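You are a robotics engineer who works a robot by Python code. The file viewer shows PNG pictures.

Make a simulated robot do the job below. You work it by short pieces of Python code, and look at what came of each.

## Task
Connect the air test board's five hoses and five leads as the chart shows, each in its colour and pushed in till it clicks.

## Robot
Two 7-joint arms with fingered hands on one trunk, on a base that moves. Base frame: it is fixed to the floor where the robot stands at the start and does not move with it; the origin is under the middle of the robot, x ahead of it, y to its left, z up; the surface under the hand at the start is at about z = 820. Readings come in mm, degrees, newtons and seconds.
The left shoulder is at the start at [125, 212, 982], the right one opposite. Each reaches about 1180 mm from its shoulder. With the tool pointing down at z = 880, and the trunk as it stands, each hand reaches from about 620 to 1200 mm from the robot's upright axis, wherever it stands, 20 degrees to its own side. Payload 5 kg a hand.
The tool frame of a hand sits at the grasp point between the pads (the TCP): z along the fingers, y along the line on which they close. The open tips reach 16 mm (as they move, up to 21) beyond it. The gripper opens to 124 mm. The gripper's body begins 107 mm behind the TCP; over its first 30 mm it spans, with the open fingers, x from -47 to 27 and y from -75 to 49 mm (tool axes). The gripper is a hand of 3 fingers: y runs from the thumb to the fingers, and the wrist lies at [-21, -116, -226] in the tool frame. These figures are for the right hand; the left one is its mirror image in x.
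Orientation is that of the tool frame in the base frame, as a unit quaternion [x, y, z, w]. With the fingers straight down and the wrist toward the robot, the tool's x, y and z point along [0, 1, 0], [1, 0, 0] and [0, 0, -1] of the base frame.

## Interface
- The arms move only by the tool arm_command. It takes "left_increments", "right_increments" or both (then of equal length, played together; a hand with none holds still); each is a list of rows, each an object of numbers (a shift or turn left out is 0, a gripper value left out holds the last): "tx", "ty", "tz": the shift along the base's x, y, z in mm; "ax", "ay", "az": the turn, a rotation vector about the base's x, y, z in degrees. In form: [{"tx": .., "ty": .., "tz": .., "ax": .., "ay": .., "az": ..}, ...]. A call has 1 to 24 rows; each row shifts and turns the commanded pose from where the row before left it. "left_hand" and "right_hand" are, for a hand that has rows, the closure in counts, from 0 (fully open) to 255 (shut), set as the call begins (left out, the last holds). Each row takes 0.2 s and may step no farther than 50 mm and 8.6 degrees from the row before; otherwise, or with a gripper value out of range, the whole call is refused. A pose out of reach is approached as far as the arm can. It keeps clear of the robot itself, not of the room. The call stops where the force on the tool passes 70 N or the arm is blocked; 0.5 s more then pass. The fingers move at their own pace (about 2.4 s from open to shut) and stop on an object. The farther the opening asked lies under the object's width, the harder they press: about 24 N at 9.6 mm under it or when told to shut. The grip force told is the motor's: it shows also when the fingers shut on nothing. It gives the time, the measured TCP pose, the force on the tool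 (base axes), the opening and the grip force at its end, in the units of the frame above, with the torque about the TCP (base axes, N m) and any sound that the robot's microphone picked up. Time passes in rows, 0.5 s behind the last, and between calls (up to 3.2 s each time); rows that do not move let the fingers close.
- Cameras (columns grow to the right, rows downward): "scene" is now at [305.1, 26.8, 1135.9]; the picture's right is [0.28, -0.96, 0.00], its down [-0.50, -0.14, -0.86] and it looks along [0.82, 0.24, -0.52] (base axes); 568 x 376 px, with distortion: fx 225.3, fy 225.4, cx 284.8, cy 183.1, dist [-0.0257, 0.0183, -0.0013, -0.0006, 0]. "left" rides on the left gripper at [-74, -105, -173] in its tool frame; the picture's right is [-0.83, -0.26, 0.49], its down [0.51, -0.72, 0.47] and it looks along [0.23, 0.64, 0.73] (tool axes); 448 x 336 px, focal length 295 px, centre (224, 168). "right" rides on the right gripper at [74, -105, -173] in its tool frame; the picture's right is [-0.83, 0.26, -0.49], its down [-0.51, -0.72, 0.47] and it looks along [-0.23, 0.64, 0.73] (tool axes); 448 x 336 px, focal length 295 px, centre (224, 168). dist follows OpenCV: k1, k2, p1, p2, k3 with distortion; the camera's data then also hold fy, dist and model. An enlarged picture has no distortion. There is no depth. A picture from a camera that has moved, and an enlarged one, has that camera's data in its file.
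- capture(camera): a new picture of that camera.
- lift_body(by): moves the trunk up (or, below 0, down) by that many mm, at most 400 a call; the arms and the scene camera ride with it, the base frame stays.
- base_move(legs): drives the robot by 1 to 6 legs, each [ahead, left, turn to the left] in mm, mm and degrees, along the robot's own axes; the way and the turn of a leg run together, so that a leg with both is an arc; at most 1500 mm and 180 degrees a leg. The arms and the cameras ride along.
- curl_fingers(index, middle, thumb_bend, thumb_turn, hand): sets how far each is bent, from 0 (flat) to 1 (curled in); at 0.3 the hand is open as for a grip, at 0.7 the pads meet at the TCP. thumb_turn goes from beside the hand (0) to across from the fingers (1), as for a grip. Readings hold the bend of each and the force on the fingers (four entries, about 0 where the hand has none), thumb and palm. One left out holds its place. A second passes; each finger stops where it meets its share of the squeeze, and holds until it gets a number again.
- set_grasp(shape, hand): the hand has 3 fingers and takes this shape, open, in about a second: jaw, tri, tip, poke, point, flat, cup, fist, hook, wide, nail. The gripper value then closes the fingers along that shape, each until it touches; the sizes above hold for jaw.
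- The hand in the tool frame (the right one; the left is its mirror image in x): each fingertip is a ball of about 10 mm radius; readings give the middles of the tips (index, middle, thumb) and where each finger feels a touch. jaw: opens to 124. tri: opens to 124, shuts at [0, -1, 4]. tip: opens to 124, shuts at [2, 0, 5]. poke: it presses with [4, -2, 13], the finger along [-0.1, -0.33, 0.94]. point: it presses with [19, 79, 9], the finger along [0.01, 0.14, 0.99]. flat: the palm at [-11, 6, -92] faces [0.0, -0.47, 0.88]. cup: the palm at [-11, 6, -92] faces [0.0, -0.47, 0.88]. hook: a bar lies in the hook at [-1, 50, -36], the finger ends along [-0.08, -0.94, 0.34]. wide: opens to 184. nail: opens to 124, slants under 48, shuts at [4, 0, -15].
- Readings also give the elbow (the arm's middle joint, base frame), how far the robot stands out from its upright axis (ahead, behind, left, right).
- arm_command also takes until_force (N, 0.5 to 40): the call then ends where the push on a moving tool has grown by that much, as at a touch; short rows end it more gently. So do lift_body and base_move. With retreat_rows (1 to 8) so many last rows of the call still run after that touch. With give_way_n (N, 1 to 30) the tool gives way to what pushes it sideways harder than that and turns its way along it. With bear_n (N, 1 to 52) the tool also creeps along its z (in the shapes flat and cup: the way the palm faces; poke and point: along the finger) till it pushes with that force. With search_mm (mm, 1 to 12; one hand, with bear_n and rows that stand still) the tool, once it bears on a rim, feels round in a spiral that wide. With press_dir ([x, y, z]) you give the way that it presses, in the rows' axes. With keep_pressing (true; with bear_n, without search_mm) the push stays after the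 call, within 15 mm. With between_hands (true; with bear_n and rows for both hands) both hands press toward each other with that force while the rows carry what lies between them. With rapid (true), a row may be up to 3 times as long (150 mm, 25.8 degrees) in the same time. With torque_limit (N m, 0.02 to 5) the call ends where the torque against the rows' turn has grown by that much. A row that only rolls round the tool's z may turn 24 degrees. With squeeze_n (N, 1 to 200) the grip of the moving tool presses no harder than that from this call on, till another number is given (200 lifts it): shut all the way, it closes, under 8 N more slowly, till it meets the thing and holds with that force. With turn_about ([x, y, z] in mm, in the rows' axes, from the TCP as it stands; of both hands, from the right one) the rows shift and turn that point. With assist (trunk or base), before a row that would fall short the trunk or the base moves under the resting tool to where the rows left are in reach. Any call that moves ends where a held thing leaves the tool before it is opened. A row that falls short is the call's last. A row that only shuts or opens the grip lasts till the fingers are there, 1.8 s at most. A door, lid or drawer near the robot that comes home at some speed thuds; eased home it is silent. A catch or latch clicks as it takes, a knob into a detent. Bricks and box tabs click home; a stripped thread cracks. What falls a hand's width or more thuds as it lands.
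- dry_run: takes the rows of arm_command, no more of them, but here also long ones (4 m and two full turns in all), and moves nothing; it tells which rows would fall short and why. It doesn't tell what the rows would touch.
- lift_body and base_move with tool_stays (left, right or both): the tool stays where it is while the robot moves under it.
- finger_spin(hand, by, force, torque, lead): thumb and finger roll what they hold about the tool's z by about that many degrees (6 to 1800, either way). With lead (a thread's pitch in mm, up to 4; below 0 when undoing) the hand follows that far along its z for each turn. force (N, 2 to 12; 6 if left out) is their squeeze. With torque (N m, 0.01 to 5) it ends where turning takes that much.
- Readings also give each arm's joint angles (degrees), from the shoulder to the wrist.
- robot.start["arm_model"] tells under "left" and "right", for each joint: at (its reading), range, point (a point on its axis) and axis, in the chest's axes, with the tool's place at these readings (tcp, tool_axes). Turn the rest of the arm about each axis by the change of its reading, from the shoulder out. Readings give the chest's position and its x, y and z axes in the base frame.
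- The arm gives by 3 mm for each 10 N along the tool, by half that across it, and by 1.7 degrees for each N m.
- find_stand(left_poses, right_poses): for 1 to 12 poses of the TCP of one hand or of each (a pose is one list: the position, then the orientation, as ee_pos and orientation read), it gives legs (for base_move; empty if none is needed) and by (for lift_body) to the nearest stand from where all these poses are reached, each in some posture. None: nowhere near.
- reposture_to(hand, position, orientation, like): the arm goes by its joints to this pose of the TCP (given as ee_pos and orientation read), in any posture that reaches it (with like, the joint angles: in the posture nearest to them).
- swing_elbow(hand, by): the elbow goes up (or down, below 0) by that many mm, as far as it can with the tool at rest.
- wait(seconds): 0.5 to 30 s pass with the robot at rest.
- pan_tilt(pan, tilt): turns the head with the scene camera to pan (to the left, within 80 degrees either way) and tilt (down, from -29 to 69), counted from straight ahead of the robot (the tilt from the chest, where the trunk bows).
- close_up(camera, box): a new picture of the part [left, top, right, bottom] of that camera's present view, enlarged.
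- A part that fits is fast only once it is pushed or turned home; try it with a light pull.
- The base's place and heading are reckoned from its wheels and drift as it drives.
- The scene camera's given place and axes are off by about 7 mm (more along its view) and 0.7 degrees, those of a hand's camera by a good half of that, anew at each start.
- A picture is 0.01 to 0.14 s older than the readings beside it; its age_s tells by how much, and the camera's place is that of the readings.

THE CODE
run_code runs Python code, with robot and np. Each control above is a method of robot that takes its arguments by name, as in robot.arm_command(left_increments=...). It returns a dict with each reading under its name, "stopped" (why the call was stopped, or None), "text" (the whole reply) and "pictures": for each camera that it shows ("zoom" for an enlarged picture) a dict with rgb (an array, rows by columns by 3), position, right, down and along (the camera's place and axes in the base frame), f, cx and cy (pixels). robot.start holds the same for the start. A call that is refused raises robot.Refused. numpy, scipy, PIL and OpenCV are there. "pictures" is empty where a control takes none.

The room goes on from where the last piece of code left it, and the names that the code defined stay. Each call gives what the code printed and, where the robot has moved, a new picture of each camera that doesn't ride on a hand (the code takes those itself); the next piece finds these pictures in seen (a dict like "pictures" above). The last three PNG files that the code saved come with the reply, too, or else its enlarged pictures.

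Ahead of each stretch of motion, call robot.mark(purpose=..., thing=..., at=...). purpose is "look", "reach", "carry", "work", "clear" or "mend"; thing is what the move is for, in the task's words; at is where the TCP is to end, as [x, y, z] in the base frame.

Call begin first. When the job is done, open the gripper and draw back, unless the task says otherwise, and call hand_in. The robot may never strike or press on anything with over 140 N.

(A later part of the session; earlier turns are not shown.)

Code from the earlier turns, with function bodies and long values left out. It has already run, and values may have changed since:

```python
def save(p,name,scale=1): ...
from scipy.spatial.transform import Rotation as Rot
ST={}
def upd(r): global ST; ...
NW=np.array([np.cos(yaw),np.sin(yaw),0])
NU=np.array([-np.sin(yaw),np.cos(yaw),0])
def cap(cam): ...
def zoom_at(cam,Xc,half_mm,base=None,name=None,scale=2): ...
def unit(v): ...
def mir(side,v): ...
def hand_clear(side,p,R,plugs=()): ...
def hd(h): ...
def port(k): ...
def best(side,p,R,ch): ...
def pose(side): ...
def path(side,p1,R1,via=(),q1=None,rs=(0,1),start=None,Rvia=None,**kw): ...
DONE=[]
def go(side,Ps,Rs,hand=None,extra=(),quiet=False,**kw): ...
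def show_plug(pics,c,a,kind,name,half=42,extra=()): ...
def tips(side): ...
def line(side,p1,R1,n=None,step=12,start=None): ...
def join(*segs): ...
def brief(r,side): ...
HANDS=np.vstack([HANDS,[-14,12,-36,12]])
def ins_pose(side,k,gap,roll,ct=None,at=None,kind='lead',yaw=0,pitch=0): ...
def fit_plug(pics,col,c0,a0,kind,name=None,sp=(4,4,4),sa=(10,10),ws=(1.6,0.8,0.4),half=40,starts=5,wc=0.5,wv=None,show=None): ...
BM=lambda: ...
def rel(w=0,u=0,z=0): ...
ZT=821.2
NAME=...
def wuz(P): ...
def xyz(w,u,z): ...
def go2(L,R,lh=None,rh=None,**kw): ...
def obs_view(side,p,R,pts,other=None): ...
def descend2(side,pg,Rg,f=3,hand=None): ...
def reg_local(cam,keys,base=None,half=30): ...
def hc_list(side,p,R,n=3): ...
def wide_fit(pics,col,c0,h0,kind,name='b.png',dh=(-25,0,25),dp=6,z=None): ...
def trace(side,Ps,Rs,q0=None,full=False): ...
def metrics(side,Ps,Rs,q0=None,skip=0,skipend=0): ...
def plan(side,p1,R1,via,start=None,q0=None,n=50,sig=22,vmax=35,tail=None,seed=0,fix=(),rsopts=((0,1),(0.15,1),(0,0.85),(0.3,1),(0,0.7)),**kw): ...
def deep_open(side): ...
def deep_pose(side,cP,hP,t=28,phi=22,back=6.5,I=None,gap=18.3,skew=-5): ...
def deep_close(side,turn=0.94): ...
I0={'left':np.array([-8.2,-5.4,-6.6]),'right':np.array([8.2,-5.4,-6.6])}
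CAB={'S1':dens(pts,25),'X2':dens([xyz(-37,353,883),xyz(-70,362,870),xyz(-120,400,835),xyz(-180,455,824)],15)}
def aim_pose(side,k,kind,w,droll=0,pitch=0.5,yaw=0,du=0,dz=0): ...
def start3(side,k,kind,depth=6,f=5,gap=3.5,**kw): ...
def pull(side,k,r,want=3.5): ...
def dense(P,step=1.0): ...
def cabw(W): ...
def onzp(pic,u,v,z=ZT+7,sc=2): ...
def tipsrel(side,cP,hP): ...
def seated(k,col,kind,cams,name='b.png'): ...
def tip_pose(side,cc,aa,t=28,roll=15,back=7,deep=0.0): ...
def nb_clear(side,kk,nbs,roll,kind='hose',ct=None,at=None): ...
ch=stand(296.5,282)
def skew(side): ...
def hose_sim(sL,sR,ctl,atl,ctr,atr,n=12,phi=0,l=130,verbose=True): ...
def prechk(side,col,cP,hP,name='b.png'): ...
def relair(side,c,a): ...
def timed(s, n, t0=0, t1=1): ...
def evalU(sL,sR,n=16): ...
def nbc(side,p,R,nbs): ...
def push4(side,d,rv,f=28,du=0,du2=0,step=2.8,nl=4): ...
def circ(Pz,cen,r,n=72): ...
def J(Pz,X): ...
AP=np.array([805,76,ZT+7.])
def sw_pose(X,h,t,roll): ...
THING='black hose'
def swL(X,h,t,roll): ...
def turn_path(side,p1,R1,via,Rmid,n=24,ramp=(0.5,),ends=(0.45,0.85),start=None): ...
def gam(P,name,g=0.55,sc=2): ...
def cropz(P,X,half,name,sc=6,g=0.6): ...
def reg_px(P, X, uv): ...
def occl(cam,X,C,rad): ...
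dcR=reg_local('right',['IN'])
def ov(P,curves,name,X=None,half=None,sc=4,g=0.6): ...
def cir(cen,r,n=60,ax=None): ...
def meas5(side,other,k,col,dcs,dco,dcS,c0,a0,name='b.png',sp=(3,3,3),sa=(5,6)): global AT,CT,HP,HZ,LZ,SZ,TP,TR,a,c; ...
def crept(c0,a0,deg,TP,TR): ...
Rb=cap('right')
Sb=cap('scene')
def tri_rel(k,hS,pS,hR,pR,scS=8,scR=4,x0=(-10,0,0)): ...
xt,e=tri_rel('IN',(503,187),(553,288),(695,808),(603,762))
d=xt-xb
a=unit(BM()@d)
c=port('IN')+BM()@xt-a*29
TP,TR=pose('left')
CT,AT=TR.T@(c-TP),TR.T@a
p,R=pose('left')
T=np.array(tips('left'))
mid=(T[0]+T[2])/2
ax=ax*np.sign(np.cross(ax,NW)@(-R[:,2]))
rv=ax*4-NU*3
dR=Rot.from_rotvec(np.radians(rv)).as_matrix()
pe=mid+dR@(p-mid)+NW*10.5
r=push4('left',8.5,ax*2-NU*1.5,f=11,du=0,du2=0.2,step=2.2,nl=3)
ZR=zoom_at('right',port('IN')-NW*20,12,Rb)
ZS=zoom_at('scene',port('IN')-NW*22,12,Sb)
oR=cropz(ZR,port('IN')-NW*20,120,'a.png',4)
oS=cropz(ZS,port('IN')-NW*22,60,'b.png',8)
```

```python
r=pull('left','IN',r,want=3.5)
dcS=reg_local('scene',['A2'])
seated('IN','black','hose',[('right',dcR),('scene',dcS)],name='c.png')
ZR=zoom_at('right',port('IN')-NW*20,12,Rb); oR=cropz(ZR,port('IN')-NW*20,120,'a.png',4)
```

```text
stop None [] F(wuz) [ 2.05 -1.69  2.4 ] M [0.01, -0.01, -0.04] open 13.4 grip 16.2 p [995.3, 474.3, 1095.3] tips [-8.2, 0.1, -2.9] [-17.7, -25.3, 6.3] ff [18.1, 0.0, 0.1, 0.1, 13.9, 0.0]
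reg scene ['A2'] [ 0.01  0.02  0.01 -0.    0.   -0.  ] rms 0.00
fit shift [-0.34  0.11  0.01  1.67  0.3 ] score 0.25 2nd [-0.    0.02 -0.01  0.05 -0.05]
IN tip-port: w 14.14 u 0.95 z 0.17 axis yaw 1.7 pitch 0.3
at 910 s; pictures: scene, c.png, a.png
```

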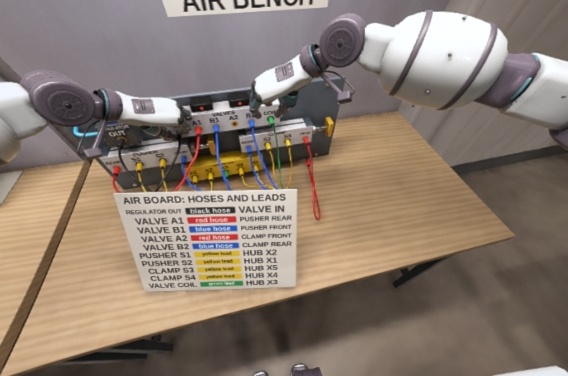

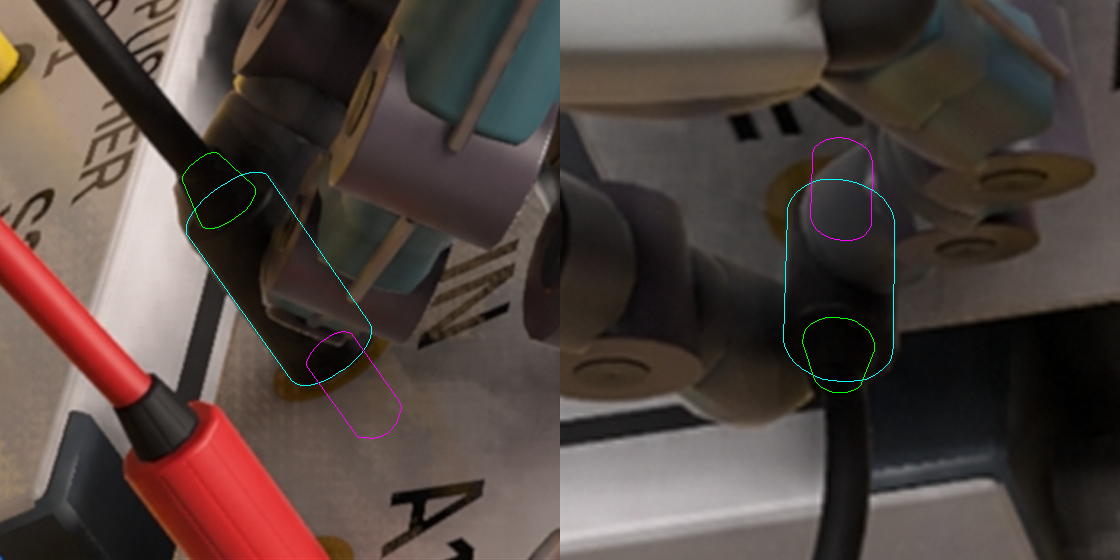

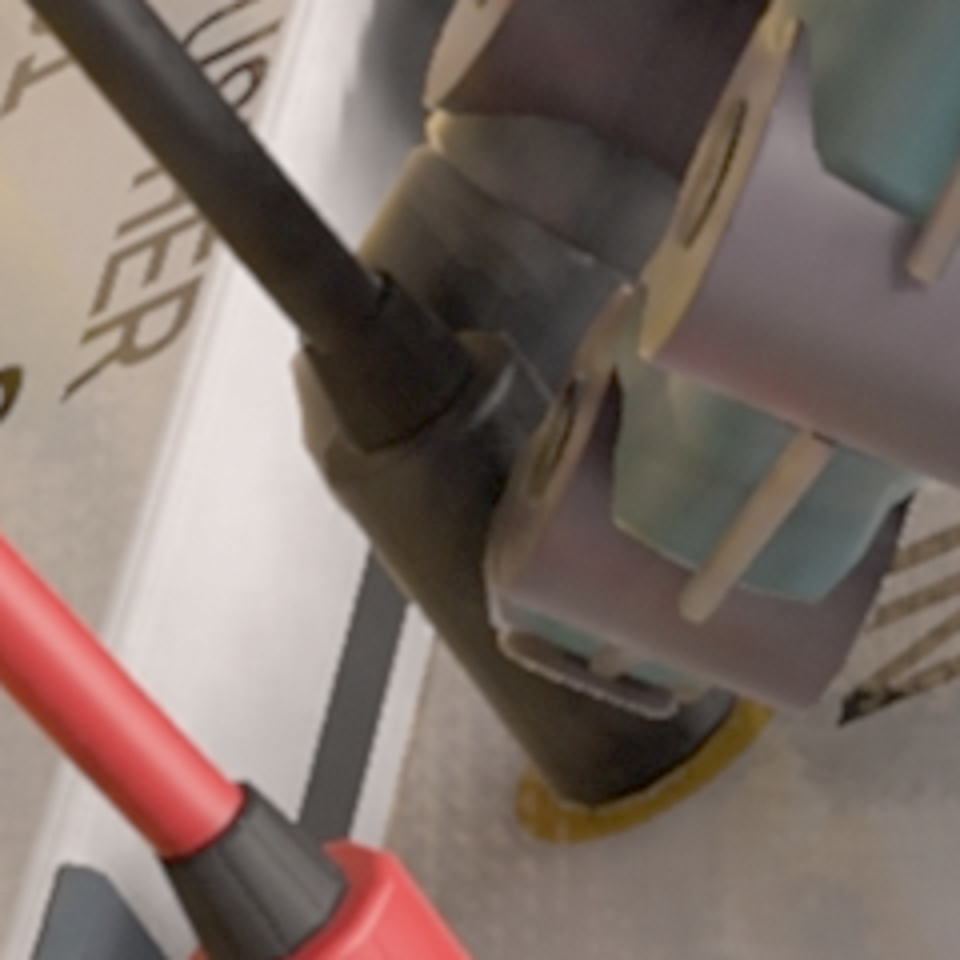

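```python
DONE.append('IN')
p,R=pose('left')
robot.mark(purpose='clear',thing='black hose at VALVE IN',at=[float(x) for x in xyz(-58,486,1142).round()])
r=upd(robot.arm_command(left_increments=[rel(0.8,-0.5,0.6)]))  if False else None
r=upd(robot.curl_fingers(hand='left',index=0.70,thumb_bend=0.52)); brief(r,'left')
print([((t-(port('IN')-NW*14))@BM()).round(1) for t in tips('left')])
# observer options for A2
p1r,R1r=ins_pose('right','A2',5,12,ct=np.array([4,-12.5,5.]),at=unit(np.array([-0.87,0.03,0.5])),kind='hose'); CRs=p1r+HANDS[:,:3]@R1r.T
_,Ro,_,_=tip_pose('left',np.zeros(3),NW,t=27,roll=7)
for w,u,z in [(-58,486,1142),(-58,450,1142),(-58,486,1125),(-58,520,1140),(-62,440,1130)]:
    pq=xyz(w,u,z); cam=pq+Ro@np.array([-74,-105,-173.]); hc=hand_clear('left',pq,Ro,DONE); C2=pq+mir('left',HANDS[:,:3])@Ro.T
    X=port('A2')-NW*6
    print((w,u,z),obs_view('left',pq,Ro,[X]),'occ by right',round(occl(cam,X,CRs,HANDS[:,3])),'B1/A1 plug',round(occl(cam,X,np.array([port(k_)-NW*s_ for k_ in ('B1','A1') for s_ in (7,14,21,28,36,45)]),7)),hc['board'],hc['plugs'],hc['cable'],'hands',round((np.linalg.norm(CRs[:,None]-C2,axis=-1)-HANDS[:,3][:,None]-HANDS[:,3]).min()))
```

```text
t 911.4 stop:  []
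 p [994.7, 473.8, 1094.6] F [0.6, -0.9, -0.5] M [-0.03, 0.02, 0.02] open 37.5 grip 0.0
 q [93.5, 65.4, -87.2, 113.8, 87.9, -30.1, -47.3] el [554.6, 911.6, 1311.5] tips [[-7.0, 11.0, 4.9], [11.4, -3.8, -56.6], [-14.4, -42.6, 4.4]] ff [0.0, 0.0, 0.0, 0.0, 0.0, 0.1] touch None
[array([  1.6, -19.4,   5.8]), array([-17.8,   4.2,  64.2]), array([-5.7, 32.9, -6. ])]
(-58, 486, 1142) [(209, 114, 'occ19', 'd452', 'az-62', 'el-21')] occ by right 14 B1/A1 plug 16 (66, 11) (71, 11) (91, 11) hands 147
(-58, 450, 1142) [(213, 128, 'occ18', 'd423', 'az-59', 'el-23')] occ by right 11 B1/A1 plug 18 (68, 13) (78, 12) (105, 11) hands 112
(-58, 486, 1125) [(199, 110, 'occ13', 'd446', 'az-62', 'el-19')] occ by right 16 B1/A1 plug 14 (63, 11) (55, 11) (76, 11) hands 147
(-58, 520, 1140) [(206, 101, 'occ18', 'd479', 'az-64', 'el-20')] occ by right 17 B1/A1 plug 14 (58, 17) (67, 11) (87, 11) hands 181
(-62, 440, 1130) [(205, 132, 'occ13', 'd412', 'az-58', 'el-21')] occ by right 11 B1/A1 plug 17 (64, 13) (68, 12) (102, 12) hands 101
at 911 s; pictures: scene
```

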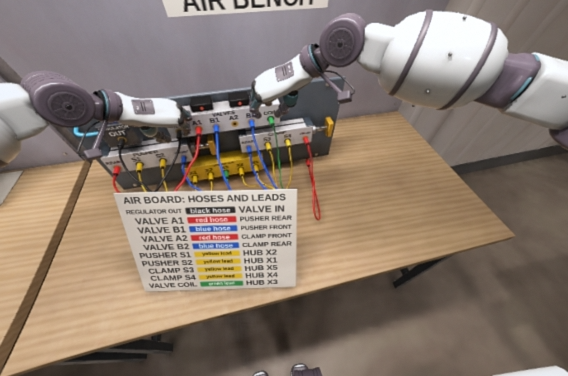

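```python
p,R=pose('left'); pq=xyz(-60,470,1140)
sL=path('left',pq,Ro,via=[p-R[:,2]*30-NW*8+NU*1],vmax=14,rs=(0.3,1)); trace('left',*sL)
print([[np.round(((P_+R_@np.array(ST['left_fingertips'][i])-(port('IN')-NW*14))@BM()),0).tolist() for i in (0,2)] for P_,R_ in list(zip(*sL))[:6]])
IX=np.array(ST['right_fingertips'][0]); TH=np.array(ST['right_fingertips'][2])
pE,RE=sw_pose([992,70,ZT+25],22,38,-12)
sR=plan('right',pE,RE,[np.array([950,60,1120.]),np.array([960,-25,990.]),pE+np.array([-6,-45,22.])],n=40,sig=12,vmax=32)
print(metrics('right',*sR)); print([round((P_+R_@IX)[2]-ZT) for P_,R_ in zip(*sR)])
```

```text
n 10 {'board': (5, 13, 'r0'), 'plugs': (23, 12, 'r0'), 'cable': (41, 12, 'r0'), 'margin': (27, 4, 'r3'), 'self': (40, 0, 'r9')} dq 3 q [ 96.  75. -83. 116. 107. -42. -60.]
[[[2.0, -19.0, 6.0], [-6.0, 33.0, -6.0]], [[-2.0, -18.0, 9.0], [-9.0, 34.0, -2.0]], [[-10.0, -13.0, 17.0], [-17.0, 39.0, 5.0]], [[-17.0, -5.0, 24.0], [-25.0, 47.0, 12.0]], [[-24.0, 4.0, 30.0], [-31.0, 57.0, 19.0]], [[-30.0, 15.0, 35.0], [-37.0, 68.0, 24.0]]]
rs (0, 0.85) via [array([ -95.,  -21., 1083.]), array([ -83., -121.,  991.]), array([-49., -95., 855.])]
n 16 {'table': (36, 12, 'r16'), 'plugs': (48, 5, 'r16'), 'cable': (23, 5, 'r16'), 'margin': (31, 4, 'r2'), 'self': (37, 0, 'r5')} dq 5 q [  74.   58.  -84.   96.   99.  -36. -105.]
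{'defc': 0.0, 'cl': 23.44678188659423, 'clend': 23.44678188659423, 'm': 31.49828842439277, 'mend': 47.747060286830035, 'dq': 5.958855216545004, 'q': array([  73.7 ,   57.52,  -84.  ,   96.25,   99.2 ,  -36.31, -105.05]), 'err': np.float64(2.2856409955499757), 'n': 16}
[322, 317, 307, 295, 282, 267, 251, 233, 211, 186, 158, 128, 97, 66, 39, 26, 25]
at 911 s; pictures: none, as the robot has not moved
```

```python
THING='near red hose'; side='right'; k='A2'
robot.mark(purpose='reach',thing='near red hose, free end (left hand clears VALVE IN)',at=[float(x) for x in pE.round()])
n=len(sR[0])-1
r=go2(timed(sL,n,0,0.7),sR); print(np.array(tips('right')).round(1))
Rp=cap('right'); save(Rp,'a.png',2)
z=zoom_at('scene',np.array([1010,60,ZT+20]),110,name='b.png')
save(cap('left'),'c.png',2)
```

```text
t 915.1 stop:  []
 p [936.2, 553.2, 1139.6] F [0.3, 0.0, 0.9] M [0.0, -0.01, -0.03] open 34.9 grip 0.0
 q [97.5, 75.2, -84.7, 115.9, 106.8, -41.6, -60.0] el [482.7, 943.7, 1337.5] tips [[-7.0, 11.0, 4.9], [11.4, -3.8, -56.6], [-12.9, -40.0, 4.5]] ff [0.0, 0.0, 0.0, 0.0, 0.0, 0.0] touch None
t 915.1 stop:  []
 p [998.9, 45.0, 855.9] F [-0.6, 0.3, 0.0] M [-0.01, 0.01, -0.02] open 33.5 grip 0.1
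 q [73.7, 57.5, -84.0, 96.2, 99.1, -36.4, -105.0] el [577.7, -318.3, 1207.6] tips [[0.8, 27.2, 4.5], [-12.8, -4.1, -57.7], [-0.4, -27.7, 4.0]] ff [0.1, 0.0, 0.0, 0.0, 0.1, 0.1] touch None
[[ 991.2   69.7  846.3]
 [ 972.7   42.1  909. ]
 [1011.8   20.4  858.8]]
at 915 s; pictures: scene, a.png, b.png, c.png
```

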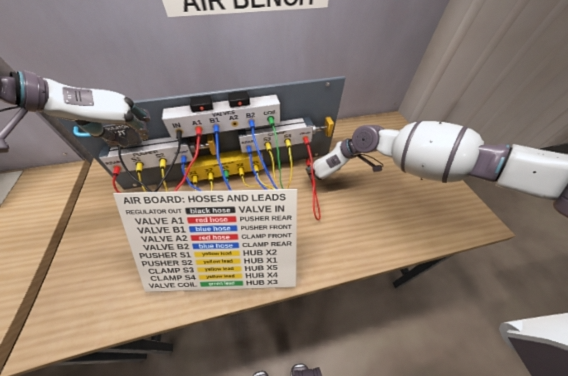

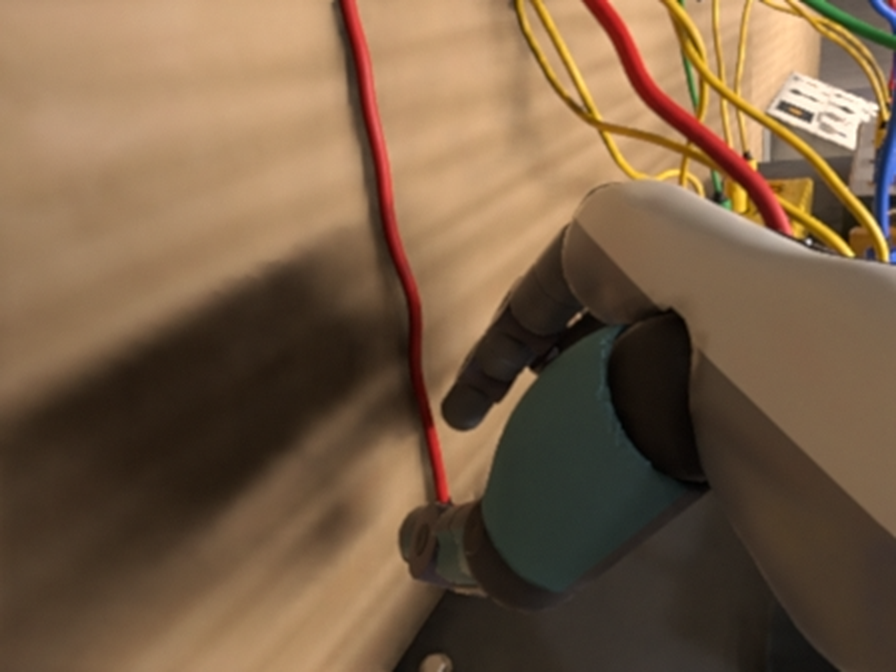

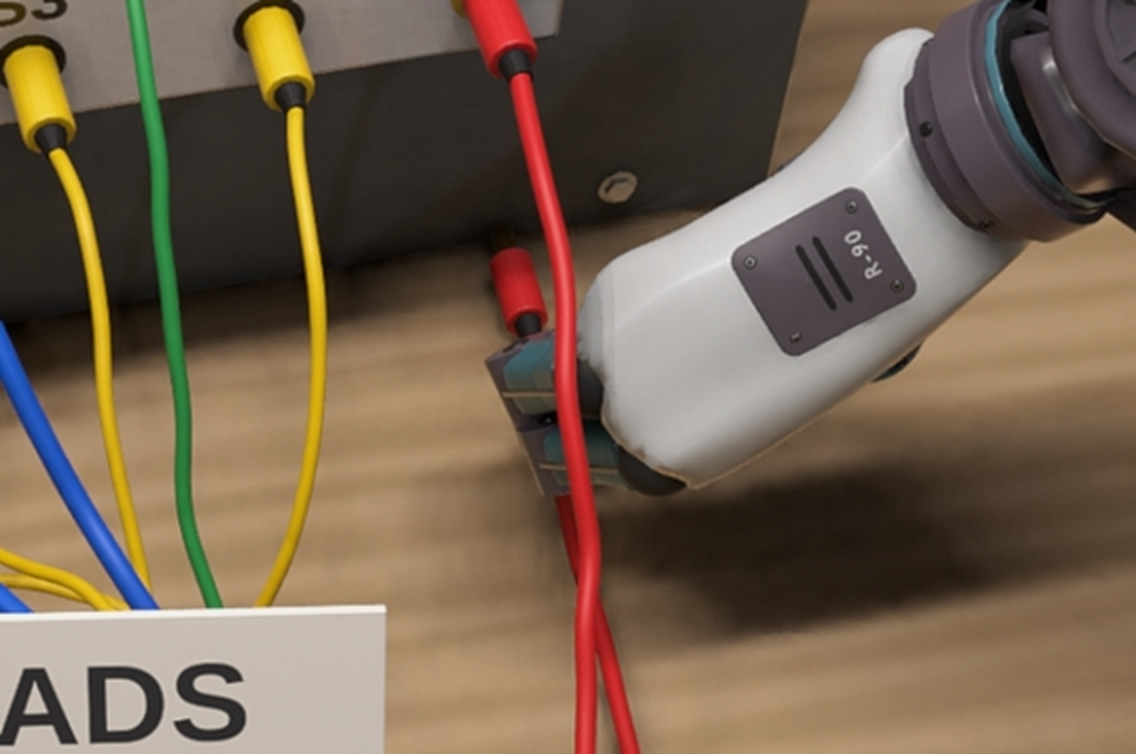

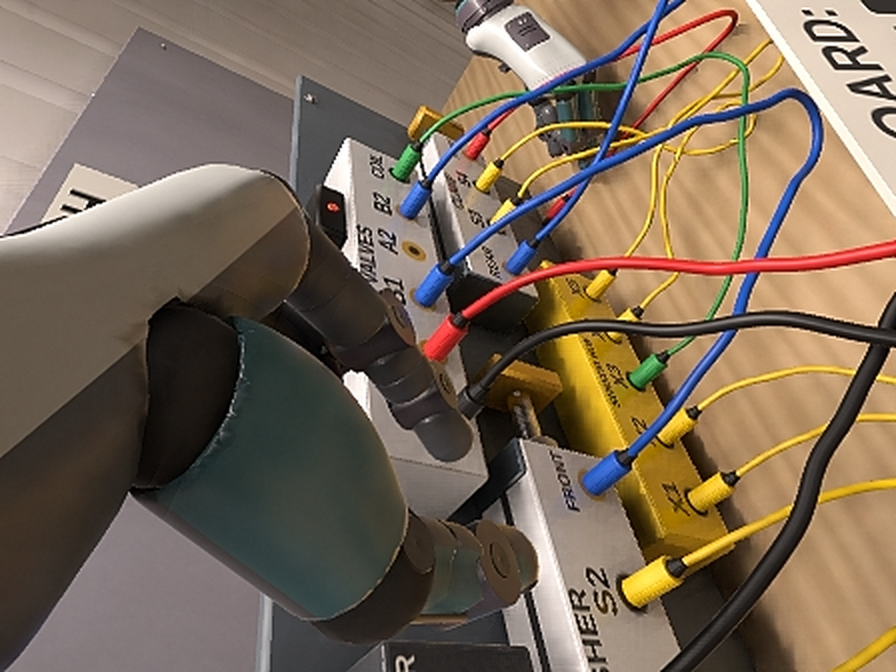

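```python
for uv in [(415,350),(430,430),(443,495)]: print(onzp(Rp,*uv,z=ZT+4).round(1))
p,R=pose('right'); X=tips('right')[0]
pa=p+np.array([993,86,ZT+21])-X; pb=p+np.array([994,87,ZT+12.3])-X
robot.mark(purpose='work',thing='near red hose: draw its free end out from under the board',at=[float(x) for x in (AP+hd(-47)*198).round()])
r=go('right',*join(line('right',pa,R,2),line('right',pb,R,3,start=(pa,R))),until_force=3); print(np.array(tips('right'))[[0,2]].round(1))
X=tips('right')[0]; th0=np.degrees(np.arctan2(X[1]-AP[1],X[0]-AP[0])); r0=np.linalg.norm((X-AP)[:2])
n=16; w=np.ones(n); w[:2]=(0.4,0.8); w[-2:]=(0.8,0.4); sp=np.r_[0,np.cumsum(w)]/w.sum()
Ps=[];Rs=[]
for x in sp:
    Xi=AP+hd(th0+(-47-th0)*x)*(r0+8*x); Xi[2]=ZT+12.8
    pi,Ri=sw_pose(Xi,22-42*x,38-6*x,-12-2*x); Ps.append(pi); Rs.append(Ri)
Ps[0],Rs[0]=pose('right')
sw=(np.array(Ps),np.array(Rs)); trace('right',*sw); print(metrics('right',*sw))
```

```text
[968.2  69.8 825.2]
[1006.6   68.8  825.2]
[1041.5   68.5  825.2]
t 916.7 stop:  []
 p [1001.9, 62.6, 841.7] F [0.5, -0.2, 0.2] M [-0.01, 0.0, 0.0] open 33.5 grip 0.0
 q [73.0, 55.6, -84.2, 95.5, 97.1, -35.5, -103.3] el [583.5, -306.8, 1198.2] tips [[0.8, 27.2, 4.5], [-12.8, -4.1, -57.7], [-0.4, -27.7, 4.0]] ff [0.0, 0.1, 0.1, 0.1, 0.0, 0.1] touch None
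[[ 994.2   87.3  832.1]
 [1014.9   38.   844.6]]
n 16 {'table': (22, 12, 'r0'), 'plugs': (49, 3, 'r0'), 'cable': (23, 5, 'r0'), 'margin': (34, 4, 'r16'), 'self': (51, 0, 'r0')} dq 5 q [ 67.  70. -82. 109.  51. -36. -30.]
{'defc': -8.466851669570936, 'cl': 22.869533656935808, 'clend': 37.57814715068889, 'm': 34.736609565662434, 'mend': 34.736609565662434, 'dq': 5.4244699671297525, 'q': array([ 67.42,  69.83, -82.08, 109.26,  50.74, -35.65, -30.4 ]), 'err': np.float64(0.43800996062529235), 'n': 16}
at 917 s; pictures: scene
```

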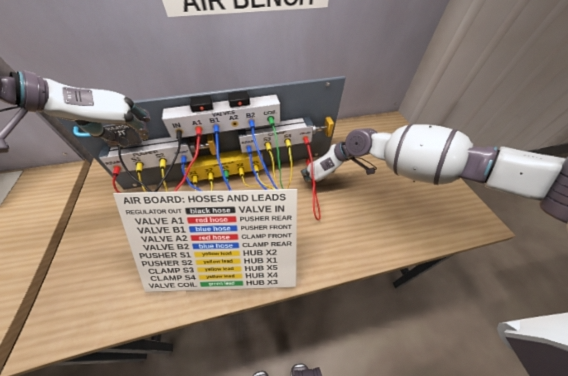

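```python
Ps=np.array(Ps); Ps[1:,2]-=1.2
r=go('right',Ps,np.array(Rs)); print(np.array(tips('right'))[[0,2]].round(1))
Rp=cap('right'); save(Rp,'a.png',2)
zs=zoom_at('scene',np.array([940,0,ZT+20]),240,name='b.png')
```

```text
t 920.4 stop:  []
 p [929.9, -91.0, 845.2] F [-0.3, -1.0, -0.1] M [0.02, -0.01, -0.02] open 33.5 grip 0.1
 q [67.9, 69.8, -82.9, 109.2, 50.3, -35.3, -29.9] el [486.3, -370.1, 1236.6] tips [[0.8, 27.2, 4.5], [-12.8, -4.1, -57.7], [-0.4, -27.7, 4.0]] ff [0.1, 0.0, 0.0, 0.1, 0.1, 0.0] touch None
[[ 940.2  -67.7  834.6]
 [ 922.8 -117.8  848.8]]
at 920 s; pictures: scene, a.png, b.png
```

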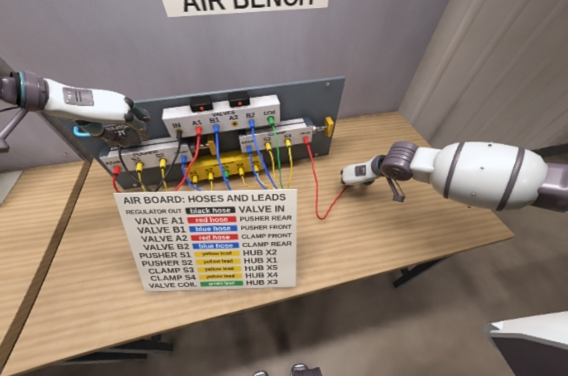

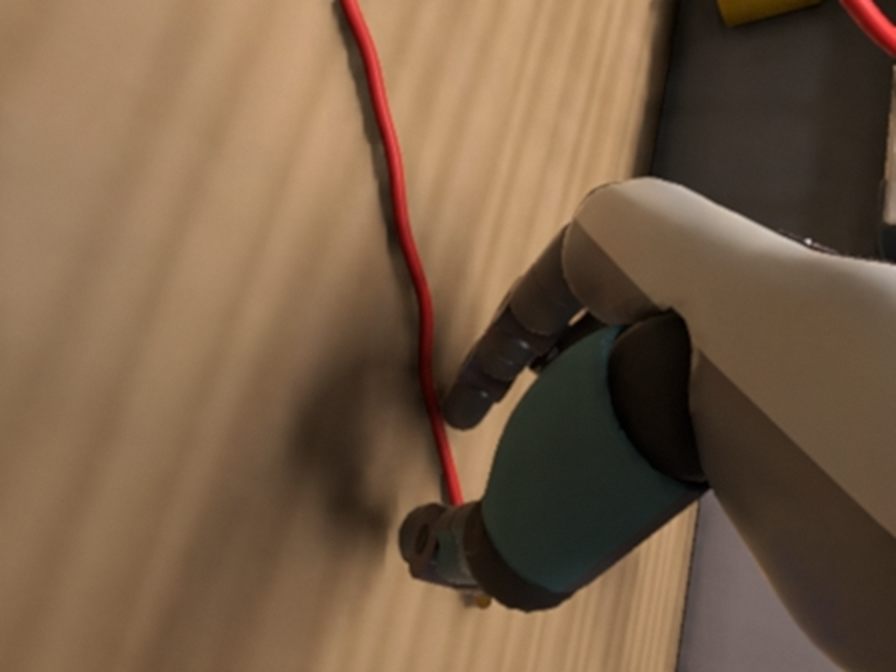

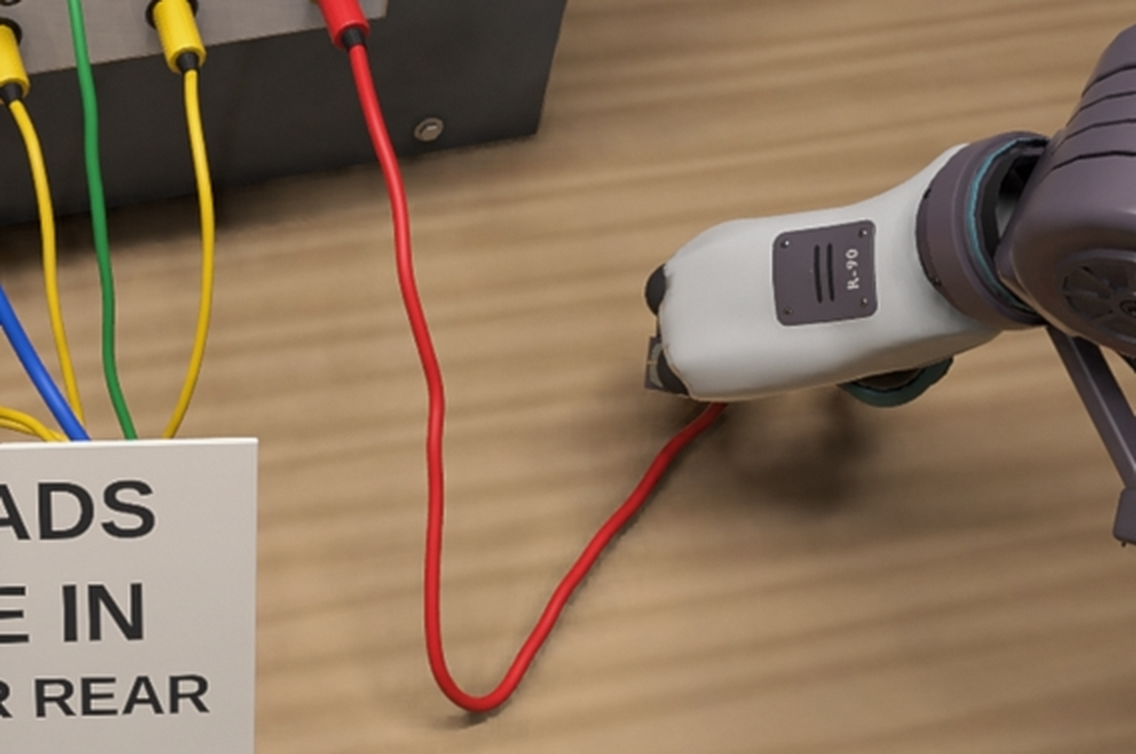

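```python
Xt=onzp(Rp,483,600,z=ZT+7); Xa=onzp(Rp,455,498,z=ZT+6); Xb=onzp(Rp,437,420,z=ZT+4.5); print(Xt,Xa,Xb)
h0=np.degrees(np.arctan2(*(Xt-Xa)[1::-1])); cP=Xt-hd(h0)*28; print(cP,h0)
pg,Rg,ctg,atg=deep_pose('right',cP,h0+1.5,I=I0['right'],back=8,t=34); ph=pg+[0,0,42]
print(hand_clear('right',ph,Rg,DONE),best('right',pg,Rg,ch))
p,R=pose('right')
s=path('right',ph,Rg,via=[p+np.array([6,2,22.])],vmax=20,rs=(0.15,1))
print([round((P_+R_@IX)[2]-ZT) for P_,R_ in zip(*s)]); trace('right',*s)
```

```text
[1002.38 -142.33  828.2 ] [ 962.09 -103.48  827.2 ] [937.75 -76.29 825.7 ]
[ 982.23 -122.89  828.2 ] -43.95334527932355
{'table': (47, 12), 'board': (47, 7), 'chart': (214, 16), 'plugs': (106, 6), 'cable': (115, 4)} (175, 44, array([ 78.,  58., -94., 100.,  32., -53.,   9.]), array([ 581., -318., 1229.]))
[13, 19, 25, 30, 34, 36, 37, 37]
n 7 {'table': (26, 12, 'r0'), 'board': (47, 7, 'r7'), 'margin': (34, 4, 'r0'), 'self': (54, 0, 'r1')} dq 8 q [ 69.  59. -77. 103.  34. -60.  -0.]
at 920 s; pictures: none, as the robot has not moved
```

```python
robot.mark(purpose='reach',thing='near red hose, free plug',at=[float(x) for x in pg.round()])
r=go('right',*s)
r=deep_open('right')
zl=zoom_at('right',cP,45)
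cP,hP=wide_fit([zl],'red',cP,h0,'hose',dh=(-8,0,8),dp=5,name='b.png'); print(tipsrel('right',cP,hP))
save(cap('right'),'a.png',2)
```

```text
t 922.3 stop:  []
 p [998.6, -109.2, 868.6] F [-0.5, 0.4, 1.4] M [0.01, 0.0, 0.02] open 33.4 grip 0.0
 q [69.6, 59.3, -77.3, 102.7, 34.8, -59.8, 0.1] el [552.6, -323.7, 1201.4] tips [[0.8, 27.2, 4.5], [-12.8, -4.1, -57.7], [-0.4, -27.7, 4.0]] ff [0.0, 0.1, 0.0, 0.1, 0.0, 0.1] touch None
923.3 [0.76, 0.93, 0.55, 0.94] [[8.1, -6.3, -5.2], [-12.8, -4.1, -57.7], [13.6, -45.3, 3.7]]
plug [ 979.55 -120.88  828.26] heading -52.0 score 0.50
[array([-7.2, 15.9, 48.8]), array([ -5.4, -24.4,  51.1])]
at 923 s; pictures: scene, b.png, a.png
```

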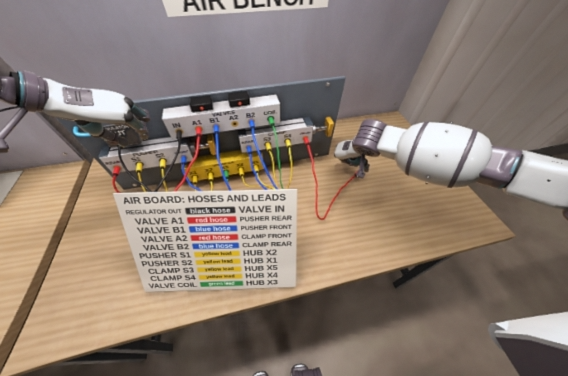

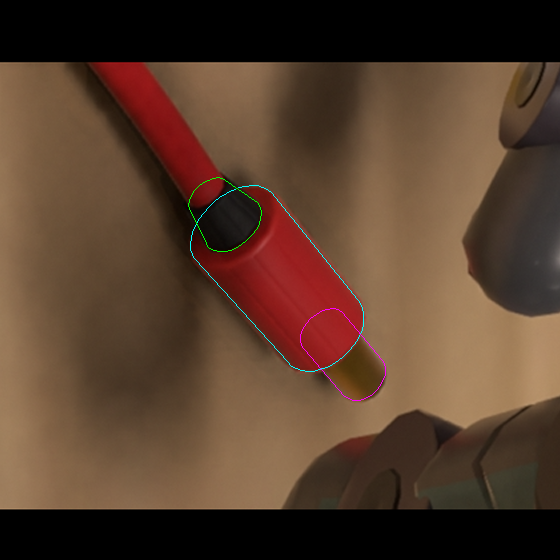

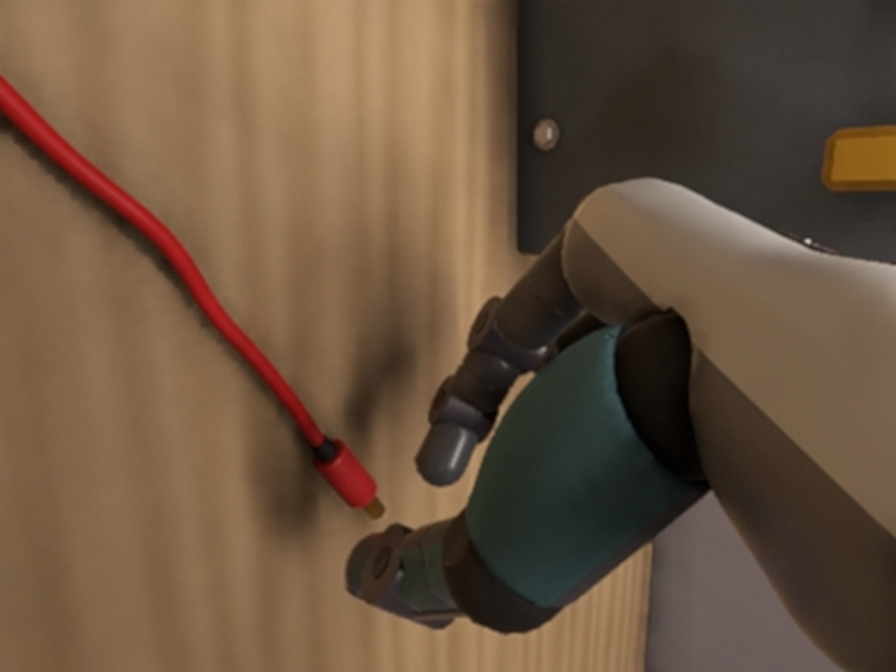

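```python
pg,Rg,ctg,atg=deep_pose('right',cP,hP+1.5,I=I0['right'],back=8,t=33)
print(hand_clear('right',pg,Rg,DONE),hand_clear('right',pg+[0,0,28],Rg,DONE)['board']); trace('right',*line('right',pg,Rg,4))
r=descend2('right',pg,Rg)
c2,h2=prechk('right','red',cP,hP); print(tipsrel('right',c2,h2))
```

```text
{'table': (5, 12), 'board': (48, 7), 'chart': (211, 16), 'plugs': (112, 0), 'cable': (102, 14)} (48, 7)
n 4 {'table': (5, 12, 'r4'), 'board': (48, 7, 'r4'), 'margin': (41, 4, 'r0'), 'self': (57, 0, 'r0')} dq 2 q [ 67.  56. -77.  99.  31. -62.   8.]
t 927.0 stop: stopped in row 12 (right hand): the force on the tool changed by as much as was asked; the commanded pose now lies on the row's line, as far along as the tool g []
 p [999.0, -110.0, 829.8] F [1.4, -1.1, 2.5] M [0.03, 0.03, 0.01] open 26.7 grip 1.7
 q [66.6, 55.8, -76.7, 98.6, 30.6, -62.3, 7.6] el [566.0, -304.8, 1174.9] tips [[8.5, -5.9, -6.2], [-12.8, -4.1, -57.7], [13.6, -45.3, 3.7]] ff [3.1, 0.0, 0.0, 0.0, 0.1, 0.0] touch [[13.1, 1.6, 2.3], None, None]
 tips z 10.6 12.5 vs plan [ 0.7 -0.7  1. ]
plug [ 983.66 -122.2   828.25] heading -51.3 score 0.41
nominal tips [array([-11.1,  15.4,  11.3]), array([-14. , -25.5,  11.7])] read [[8.5, -5.9, -6.2], [13.6, -45.3, 3.7]]
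[array([-11. ,  15.3,  10.6]), array([-14.1, -25.5,  12.5])]
at 927 s; pictures: scene, b.png
```

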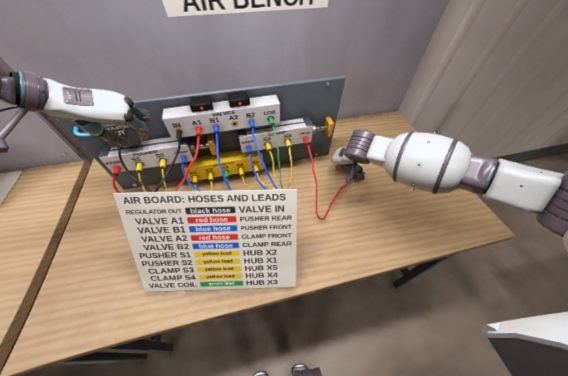

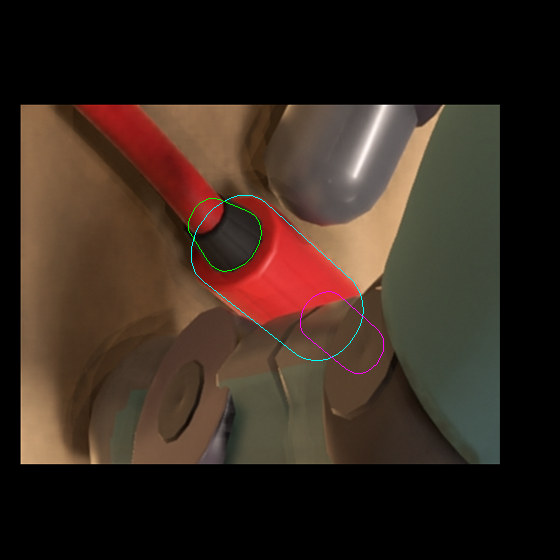

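```python
r=deep_close('right',turn=0.921); print('skew',skew('right'))
z=zoom_at('right',cP,40,name='b.png')
```

```text
t 928.3 stop:  []
 p [997.0, -109.8, 831.0] F [-3.8, -1.6, 9.4] M [-0.06, 0.25, 0.03] open 13.8 grip 16.0
 q [66.8, 55.8, -76.7, 98.7, 31.0, -62.9, 7.2] el [566.0, -304.8, 1174.9] tips [[8.0, -4.4, -6.2], [-12.8, -4.1, -57.7], [11.2, -30.6, 6.3]] ff [12.5, 0.1, 0.1, 0.0, 19.3, 0.0] touch [[9.0, -8.0, 2.5], None, [11.3, -24.9, 6.4]]
[0.75, 0.93, 0.7, 0.96] [11.62  8.66]
skew -3.1999999999999993
at 928 s; pictures: scene, b.png
```

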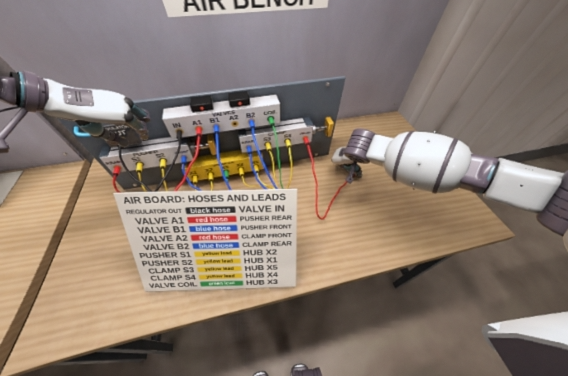

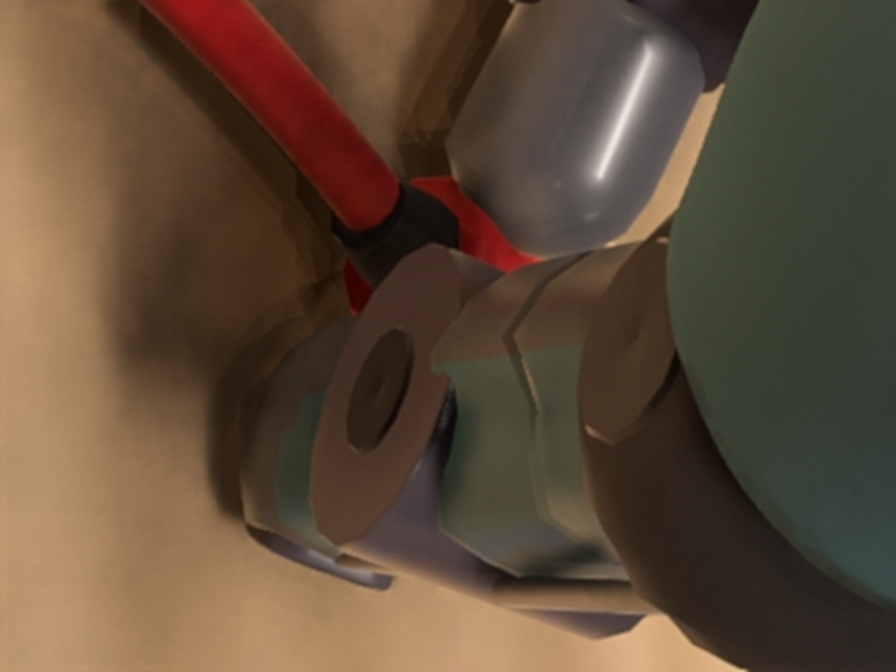

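```python
p,R=pose('right')
robot.mark(purpose='carry',thing='near red hose to VALVE A2',at=[float(x) for x in (port('A2')-NW*45).round()])
r=go('right',*line('right',p+[0,0,20],R,4)); print('skew',skew('right'))
p,R=pose('right'); tc=r['right_touch']; mid=(np.array(tc[0])+np.array(tc[2]))/2; dd=unit(np.array(tc[0])-np.array(tc[2]))
at0=unit(np.array([-0.84,0.0,0.54])); at0=unit(at0-dd*(dd@at0)); ct0=mid+at0*8; print(ct0,at0)
Zl=zoom_at('right',p+R@ct0,45); Zo=zoom_at('left',p+R@ct0,45)
cq,aq=fit_plug([Zl],'red',p+R@ct0,R@at0,'hose','b.png',sp=(2,1.5,1.5),sa=(5,6)); print(R.T@(cq-p),R.T@aq,relair('right',cq,aq))
show_plug([Zo,Zl],cq,aq,'hose','b.png')
```

```text
t 929.6 stop:  []
 p [998.3, -108.5, 848.4] F [0.6, -0.2, 0.2] M [-0.01, 0.0, -0.02] open 13.1 grip 15.7
 q [67.4, 56.6, -75.9, 100.3, 31.8, -63.9, 6.9] el [564.6, -313.3, 1185.8] tips [[7.1, -0.6, -3.6], [-12.8, -4.1, -57.7], [13.6, -26.8, 5.2]] ff [15.9, 0.1, 0.1, 0.1, 15.8, 0.0] touch [[9.8, -5.3, 1.3], None, [12.5, -19.1, 5.3]]
skew -6.5
[  4.43 -12.26   7.64] [-0.84 -0.01  0.54]
fit shift [-0.03 -1.69 -1.72 -7.55 -3.15] score 0.16 2nd [ 0.57  0.26 -0.51  0.27  0.23]
[  5.64 -13.32   9.44] [-0.78 -0.11  0.62] [(np.float64(-10.6), np.float64(14.9)), (np.float64(-7.3), np.float64(14.5))]
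at 930 s; pictures: scene, b.png
```

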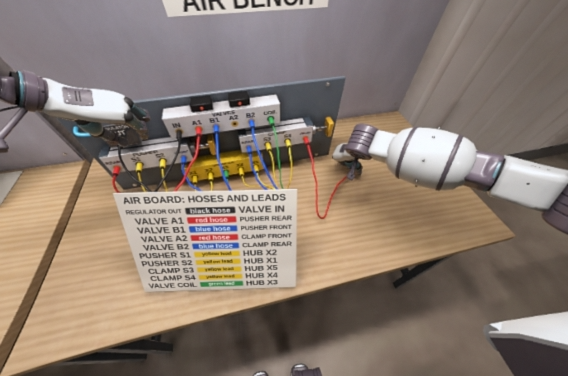

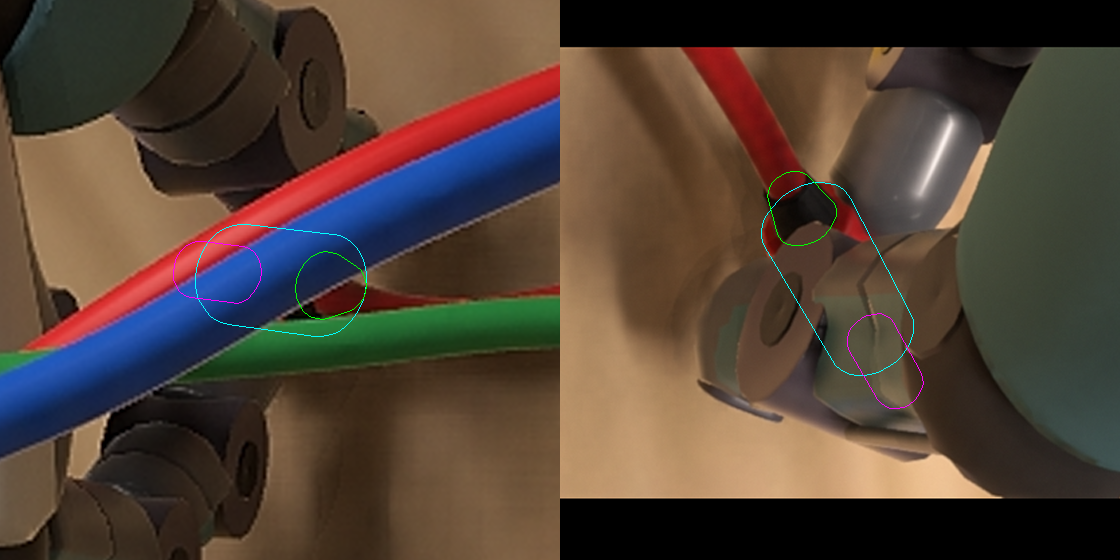

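```python
CT=np.array([4.8,-12.7,8.3]); AT=unit(np.array([-0.82,-0.06,0.57])); side='right'; k='A2'
CAB['CF']=dense([[999,90,980],[969,87,973],[942,85,960],[917,84,942],[895,83,922],[870,82,903],[842,80,884],[812,78,862]],8)
CAB['B2']=cabw([(-36,183,1081),(-70,180,1072),(-130,170,1040),(-200,150,1000),(-260,140,960),(-200,170,940),(-120,195,955),(-32,204,979)])
CAB['IN']=cabw([(-36,393,1080),(-70,390,1072),(-120,400,1040),(-170,430,980)])
for roll in (2,6,10,14):
    print(roll,nb_clear('right','A2',['B1','B2'],roll,'hose',CT,AT),nb_clear('right','A2',['B1','B2'],roll,'hose',CT,unit(np.array([-0.93,-0.08,0.36]))))
p1,R1=ins_pose('right','A2',17,8,kind='hose')
s=plan('right',p1,R1,[xyz(-70,-175,985),xyz(-72,-90,1105),xyz(-66,80,1160),xyz(-56,225,1135)],n=40,sig=10,vmax=40)
print(metrics('right',*s)); print([wuz(P_+R_@CT).round().tolist() for P_,R_ in zip(*s)])
fixL=(np.array([port('CF')-NW*14]*2),np.array([np.eye(3)]*2))
Xs=hose_sim(fixL,s,np.zeros(3),NW,CT,AT,n=10)
```

```text
2 ({'B1': (14, 12), 'B2': (24, 11)}, {'board': (14, 13), 'chart': (132, 14)}) ({'B1': (18, 12), 'B2': (27, 11)}, {'board': (3, 13), 'chart': (181, 14)})
6 ({'B1': (17, 12), 'B2': (21, 11)}, {'board': (14, 13), 'chart': (128, 14)}) ({'B1': (22, 12), 'B2': (24, 11)}, {'board': (3, 13), 'chart': (176, 14)})
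10 ({'B1': (21, 12), 'B2': (19, 11)}, {'board': (14, 13), 'chart': (123, 14)}) ({'B1': (26, 12), 'B2': (21, 11)}, {'board': (4, 17), 'chart': (171, 14)})
14 ({'B1': (25, 12), 'B2': (16, 11)}, {'board': (15, 13), 'chart': (118, 14)}) ({'B1': (30, 12), 'B2': (18, 11)}, {'board': (4, 17), 'chart': (166, 14)})
rs (0, 1) via [array([ -85., -198.,  981.]), array([ -67.,  -96., 1104.]), array([ -67.,   67., 1178.]), array([ -56.,  219., 1139.])]
n 18 {'table': (25, 12, 'r0'), 'board': (37, 7, 'r4'), 'plugs': (24, 11, 'r18'), 'cable': (42, 11, 'r18'), 'margin': (23, 4, 'r10'), 'self': (42, 0, 'r12')} dq 5 q [ 80.  40. -70. 113.  70. -47. -39.]
{'defc': 0.0, 'cl': 23.641195631464598, 'clend': 23.641195631464598, 'm': 23.34168150875388, 'mend': 31.047554847873457, 'dq': 5.677749660226041, 'q': array([ 79.95,  39.88, -69.73, 112.95,  69.83, -47.28, -39.28]), 'err': np.float64(0.5014768451774435), 'n': 18}
[[-72.0, -202.0, 843.0], [-75.0, -202.0, 859.0], [-80.0, -201.0, 893.0], [-85.0, -196.0, 931.0], [-87.0, -186.0, 968.0], [-88.0, -170.0, 1003.0], [-86.0, -149.0, 1035.0], [-82.0, -123.0, 1063.0], [-79.0, -94.0, 1087.0], [-76.0, -63.0, 1109.0], [-74.0, -28.0, 1126.0], [-71.0, 8.0, 1139.0], [-69.0, 46.0, 1146.0], [-66.0, 85.0, 1147.0], [-63.0, 123.0, 1143.0], [-59.0, 161.0, 1133.0], [-54.0, 197.0, 1117.0], [-49.0, 224.0, 1095.0], [-46.0, 233.0, 1083.0]]
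0 dist 254 min gap to edge None smin None z beyond edge None zmin 820
1 dist 235 min gap to edge None smin None z beyond edge None zmin 820
2 dist 208 min gap to edge None smin None z beyond edge None zmin 821
3 dist 184 min gap to edge None smin None z beyond edge None zmin 823
4 dist 162 min gap to edge None smin None z beyond edge None zmin 876
5 dist 155 min gap to edge None smin None z beyond edge None zmin 937
6 dist 164 min gap to edge None smin None z beyond edge None zmin 958
7 dist 184 min gap to edge 90 smin 7 z beyond edge (np.float64(956.0), np.float64(956.0)) zmin 945
8 dist 212 min gap to edge 102 smin 24 z beyond edge None zmin 921
9 dist 242 min gap to edge 117 smin 40 z beyond edge None zmin 893
10 dist 252 min gap to edge 135 smin 52 z beyond edge None zmin 868
at 930 s; pictures: none, as the robot has not moved
```

```python
p1,R1=ins_pose('right','A2',17,9,kind='hose')
s=path('right',p1,R1,via=[xyz(-85,-195,981),xyz(-70,-96,1104),xyz(-67,75,1176),xyz(-56,232,1140)],vmax=40); trace('right',*s); print([wuz(P_+R_@CT).round().tolist() for P_,R_ in zip(*s)][-5:])
r=go('right',*s); print(skew('right'))
Lb=cap('left'); Sb=cap('scene'); Rb=cap('right')
cc=pose('right')[0]+pose('right')[1]@CT
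LZ=zoom_at('left',(cc+port('A2'))/2,45,Lb); SZ=zoom_at('scene',cc,45,Sb); HZ=zoom_at('right',cc,45,Rb)
save(LZ,'a.png',2); save(SZ,'b.png',2); save(Rb,'c.png',2)
```

```text
n 18 {'table': (25, 12, 'r0'), 'board': (36, 7, 'r4'), 'plugs': (23, 11, 'r18'), 'cable': (41, 11, 'r18'), 'margin': (23, 4, 'r9'), 'self': (43, 0, 'r11')} dq 6 q [ 80.  40. -70. 113.  70. -46. -40.]
[[-64.0, 127.0, 1143.0], [-60.0, 165.0, 1135.0], [-55.0, 201.0, 1120.0], [-49.0, 227.0, 1097.0], [-46.0, 233.0, 1083.0]]
t 933.7 stop:  []
 p [970.2, 327.7, 1093.6] F [0.3, -0.2, -0.1] M [0.01, -0.02, 0.01] open 12.0 grip 18.7
 q [79.9, 40.3, -69.7, 112.9, 70.4, -46.1, -39.1] el [685.1, -217.2, 1203.8] tips [[7.0, 2.5, -3.3], [-12.8, -4.1, -57.7], [15.7, -21.5, 4.4]] ff [19.6, 0.0, 0.0, 0.0, 18.0, 0.0] touch [[10.9, -2.2, 2.2], None, [13.5, -14.2, 5.7]]
-8.7
at 934 s; pictures: scene, a.png, b.png, c.png
```

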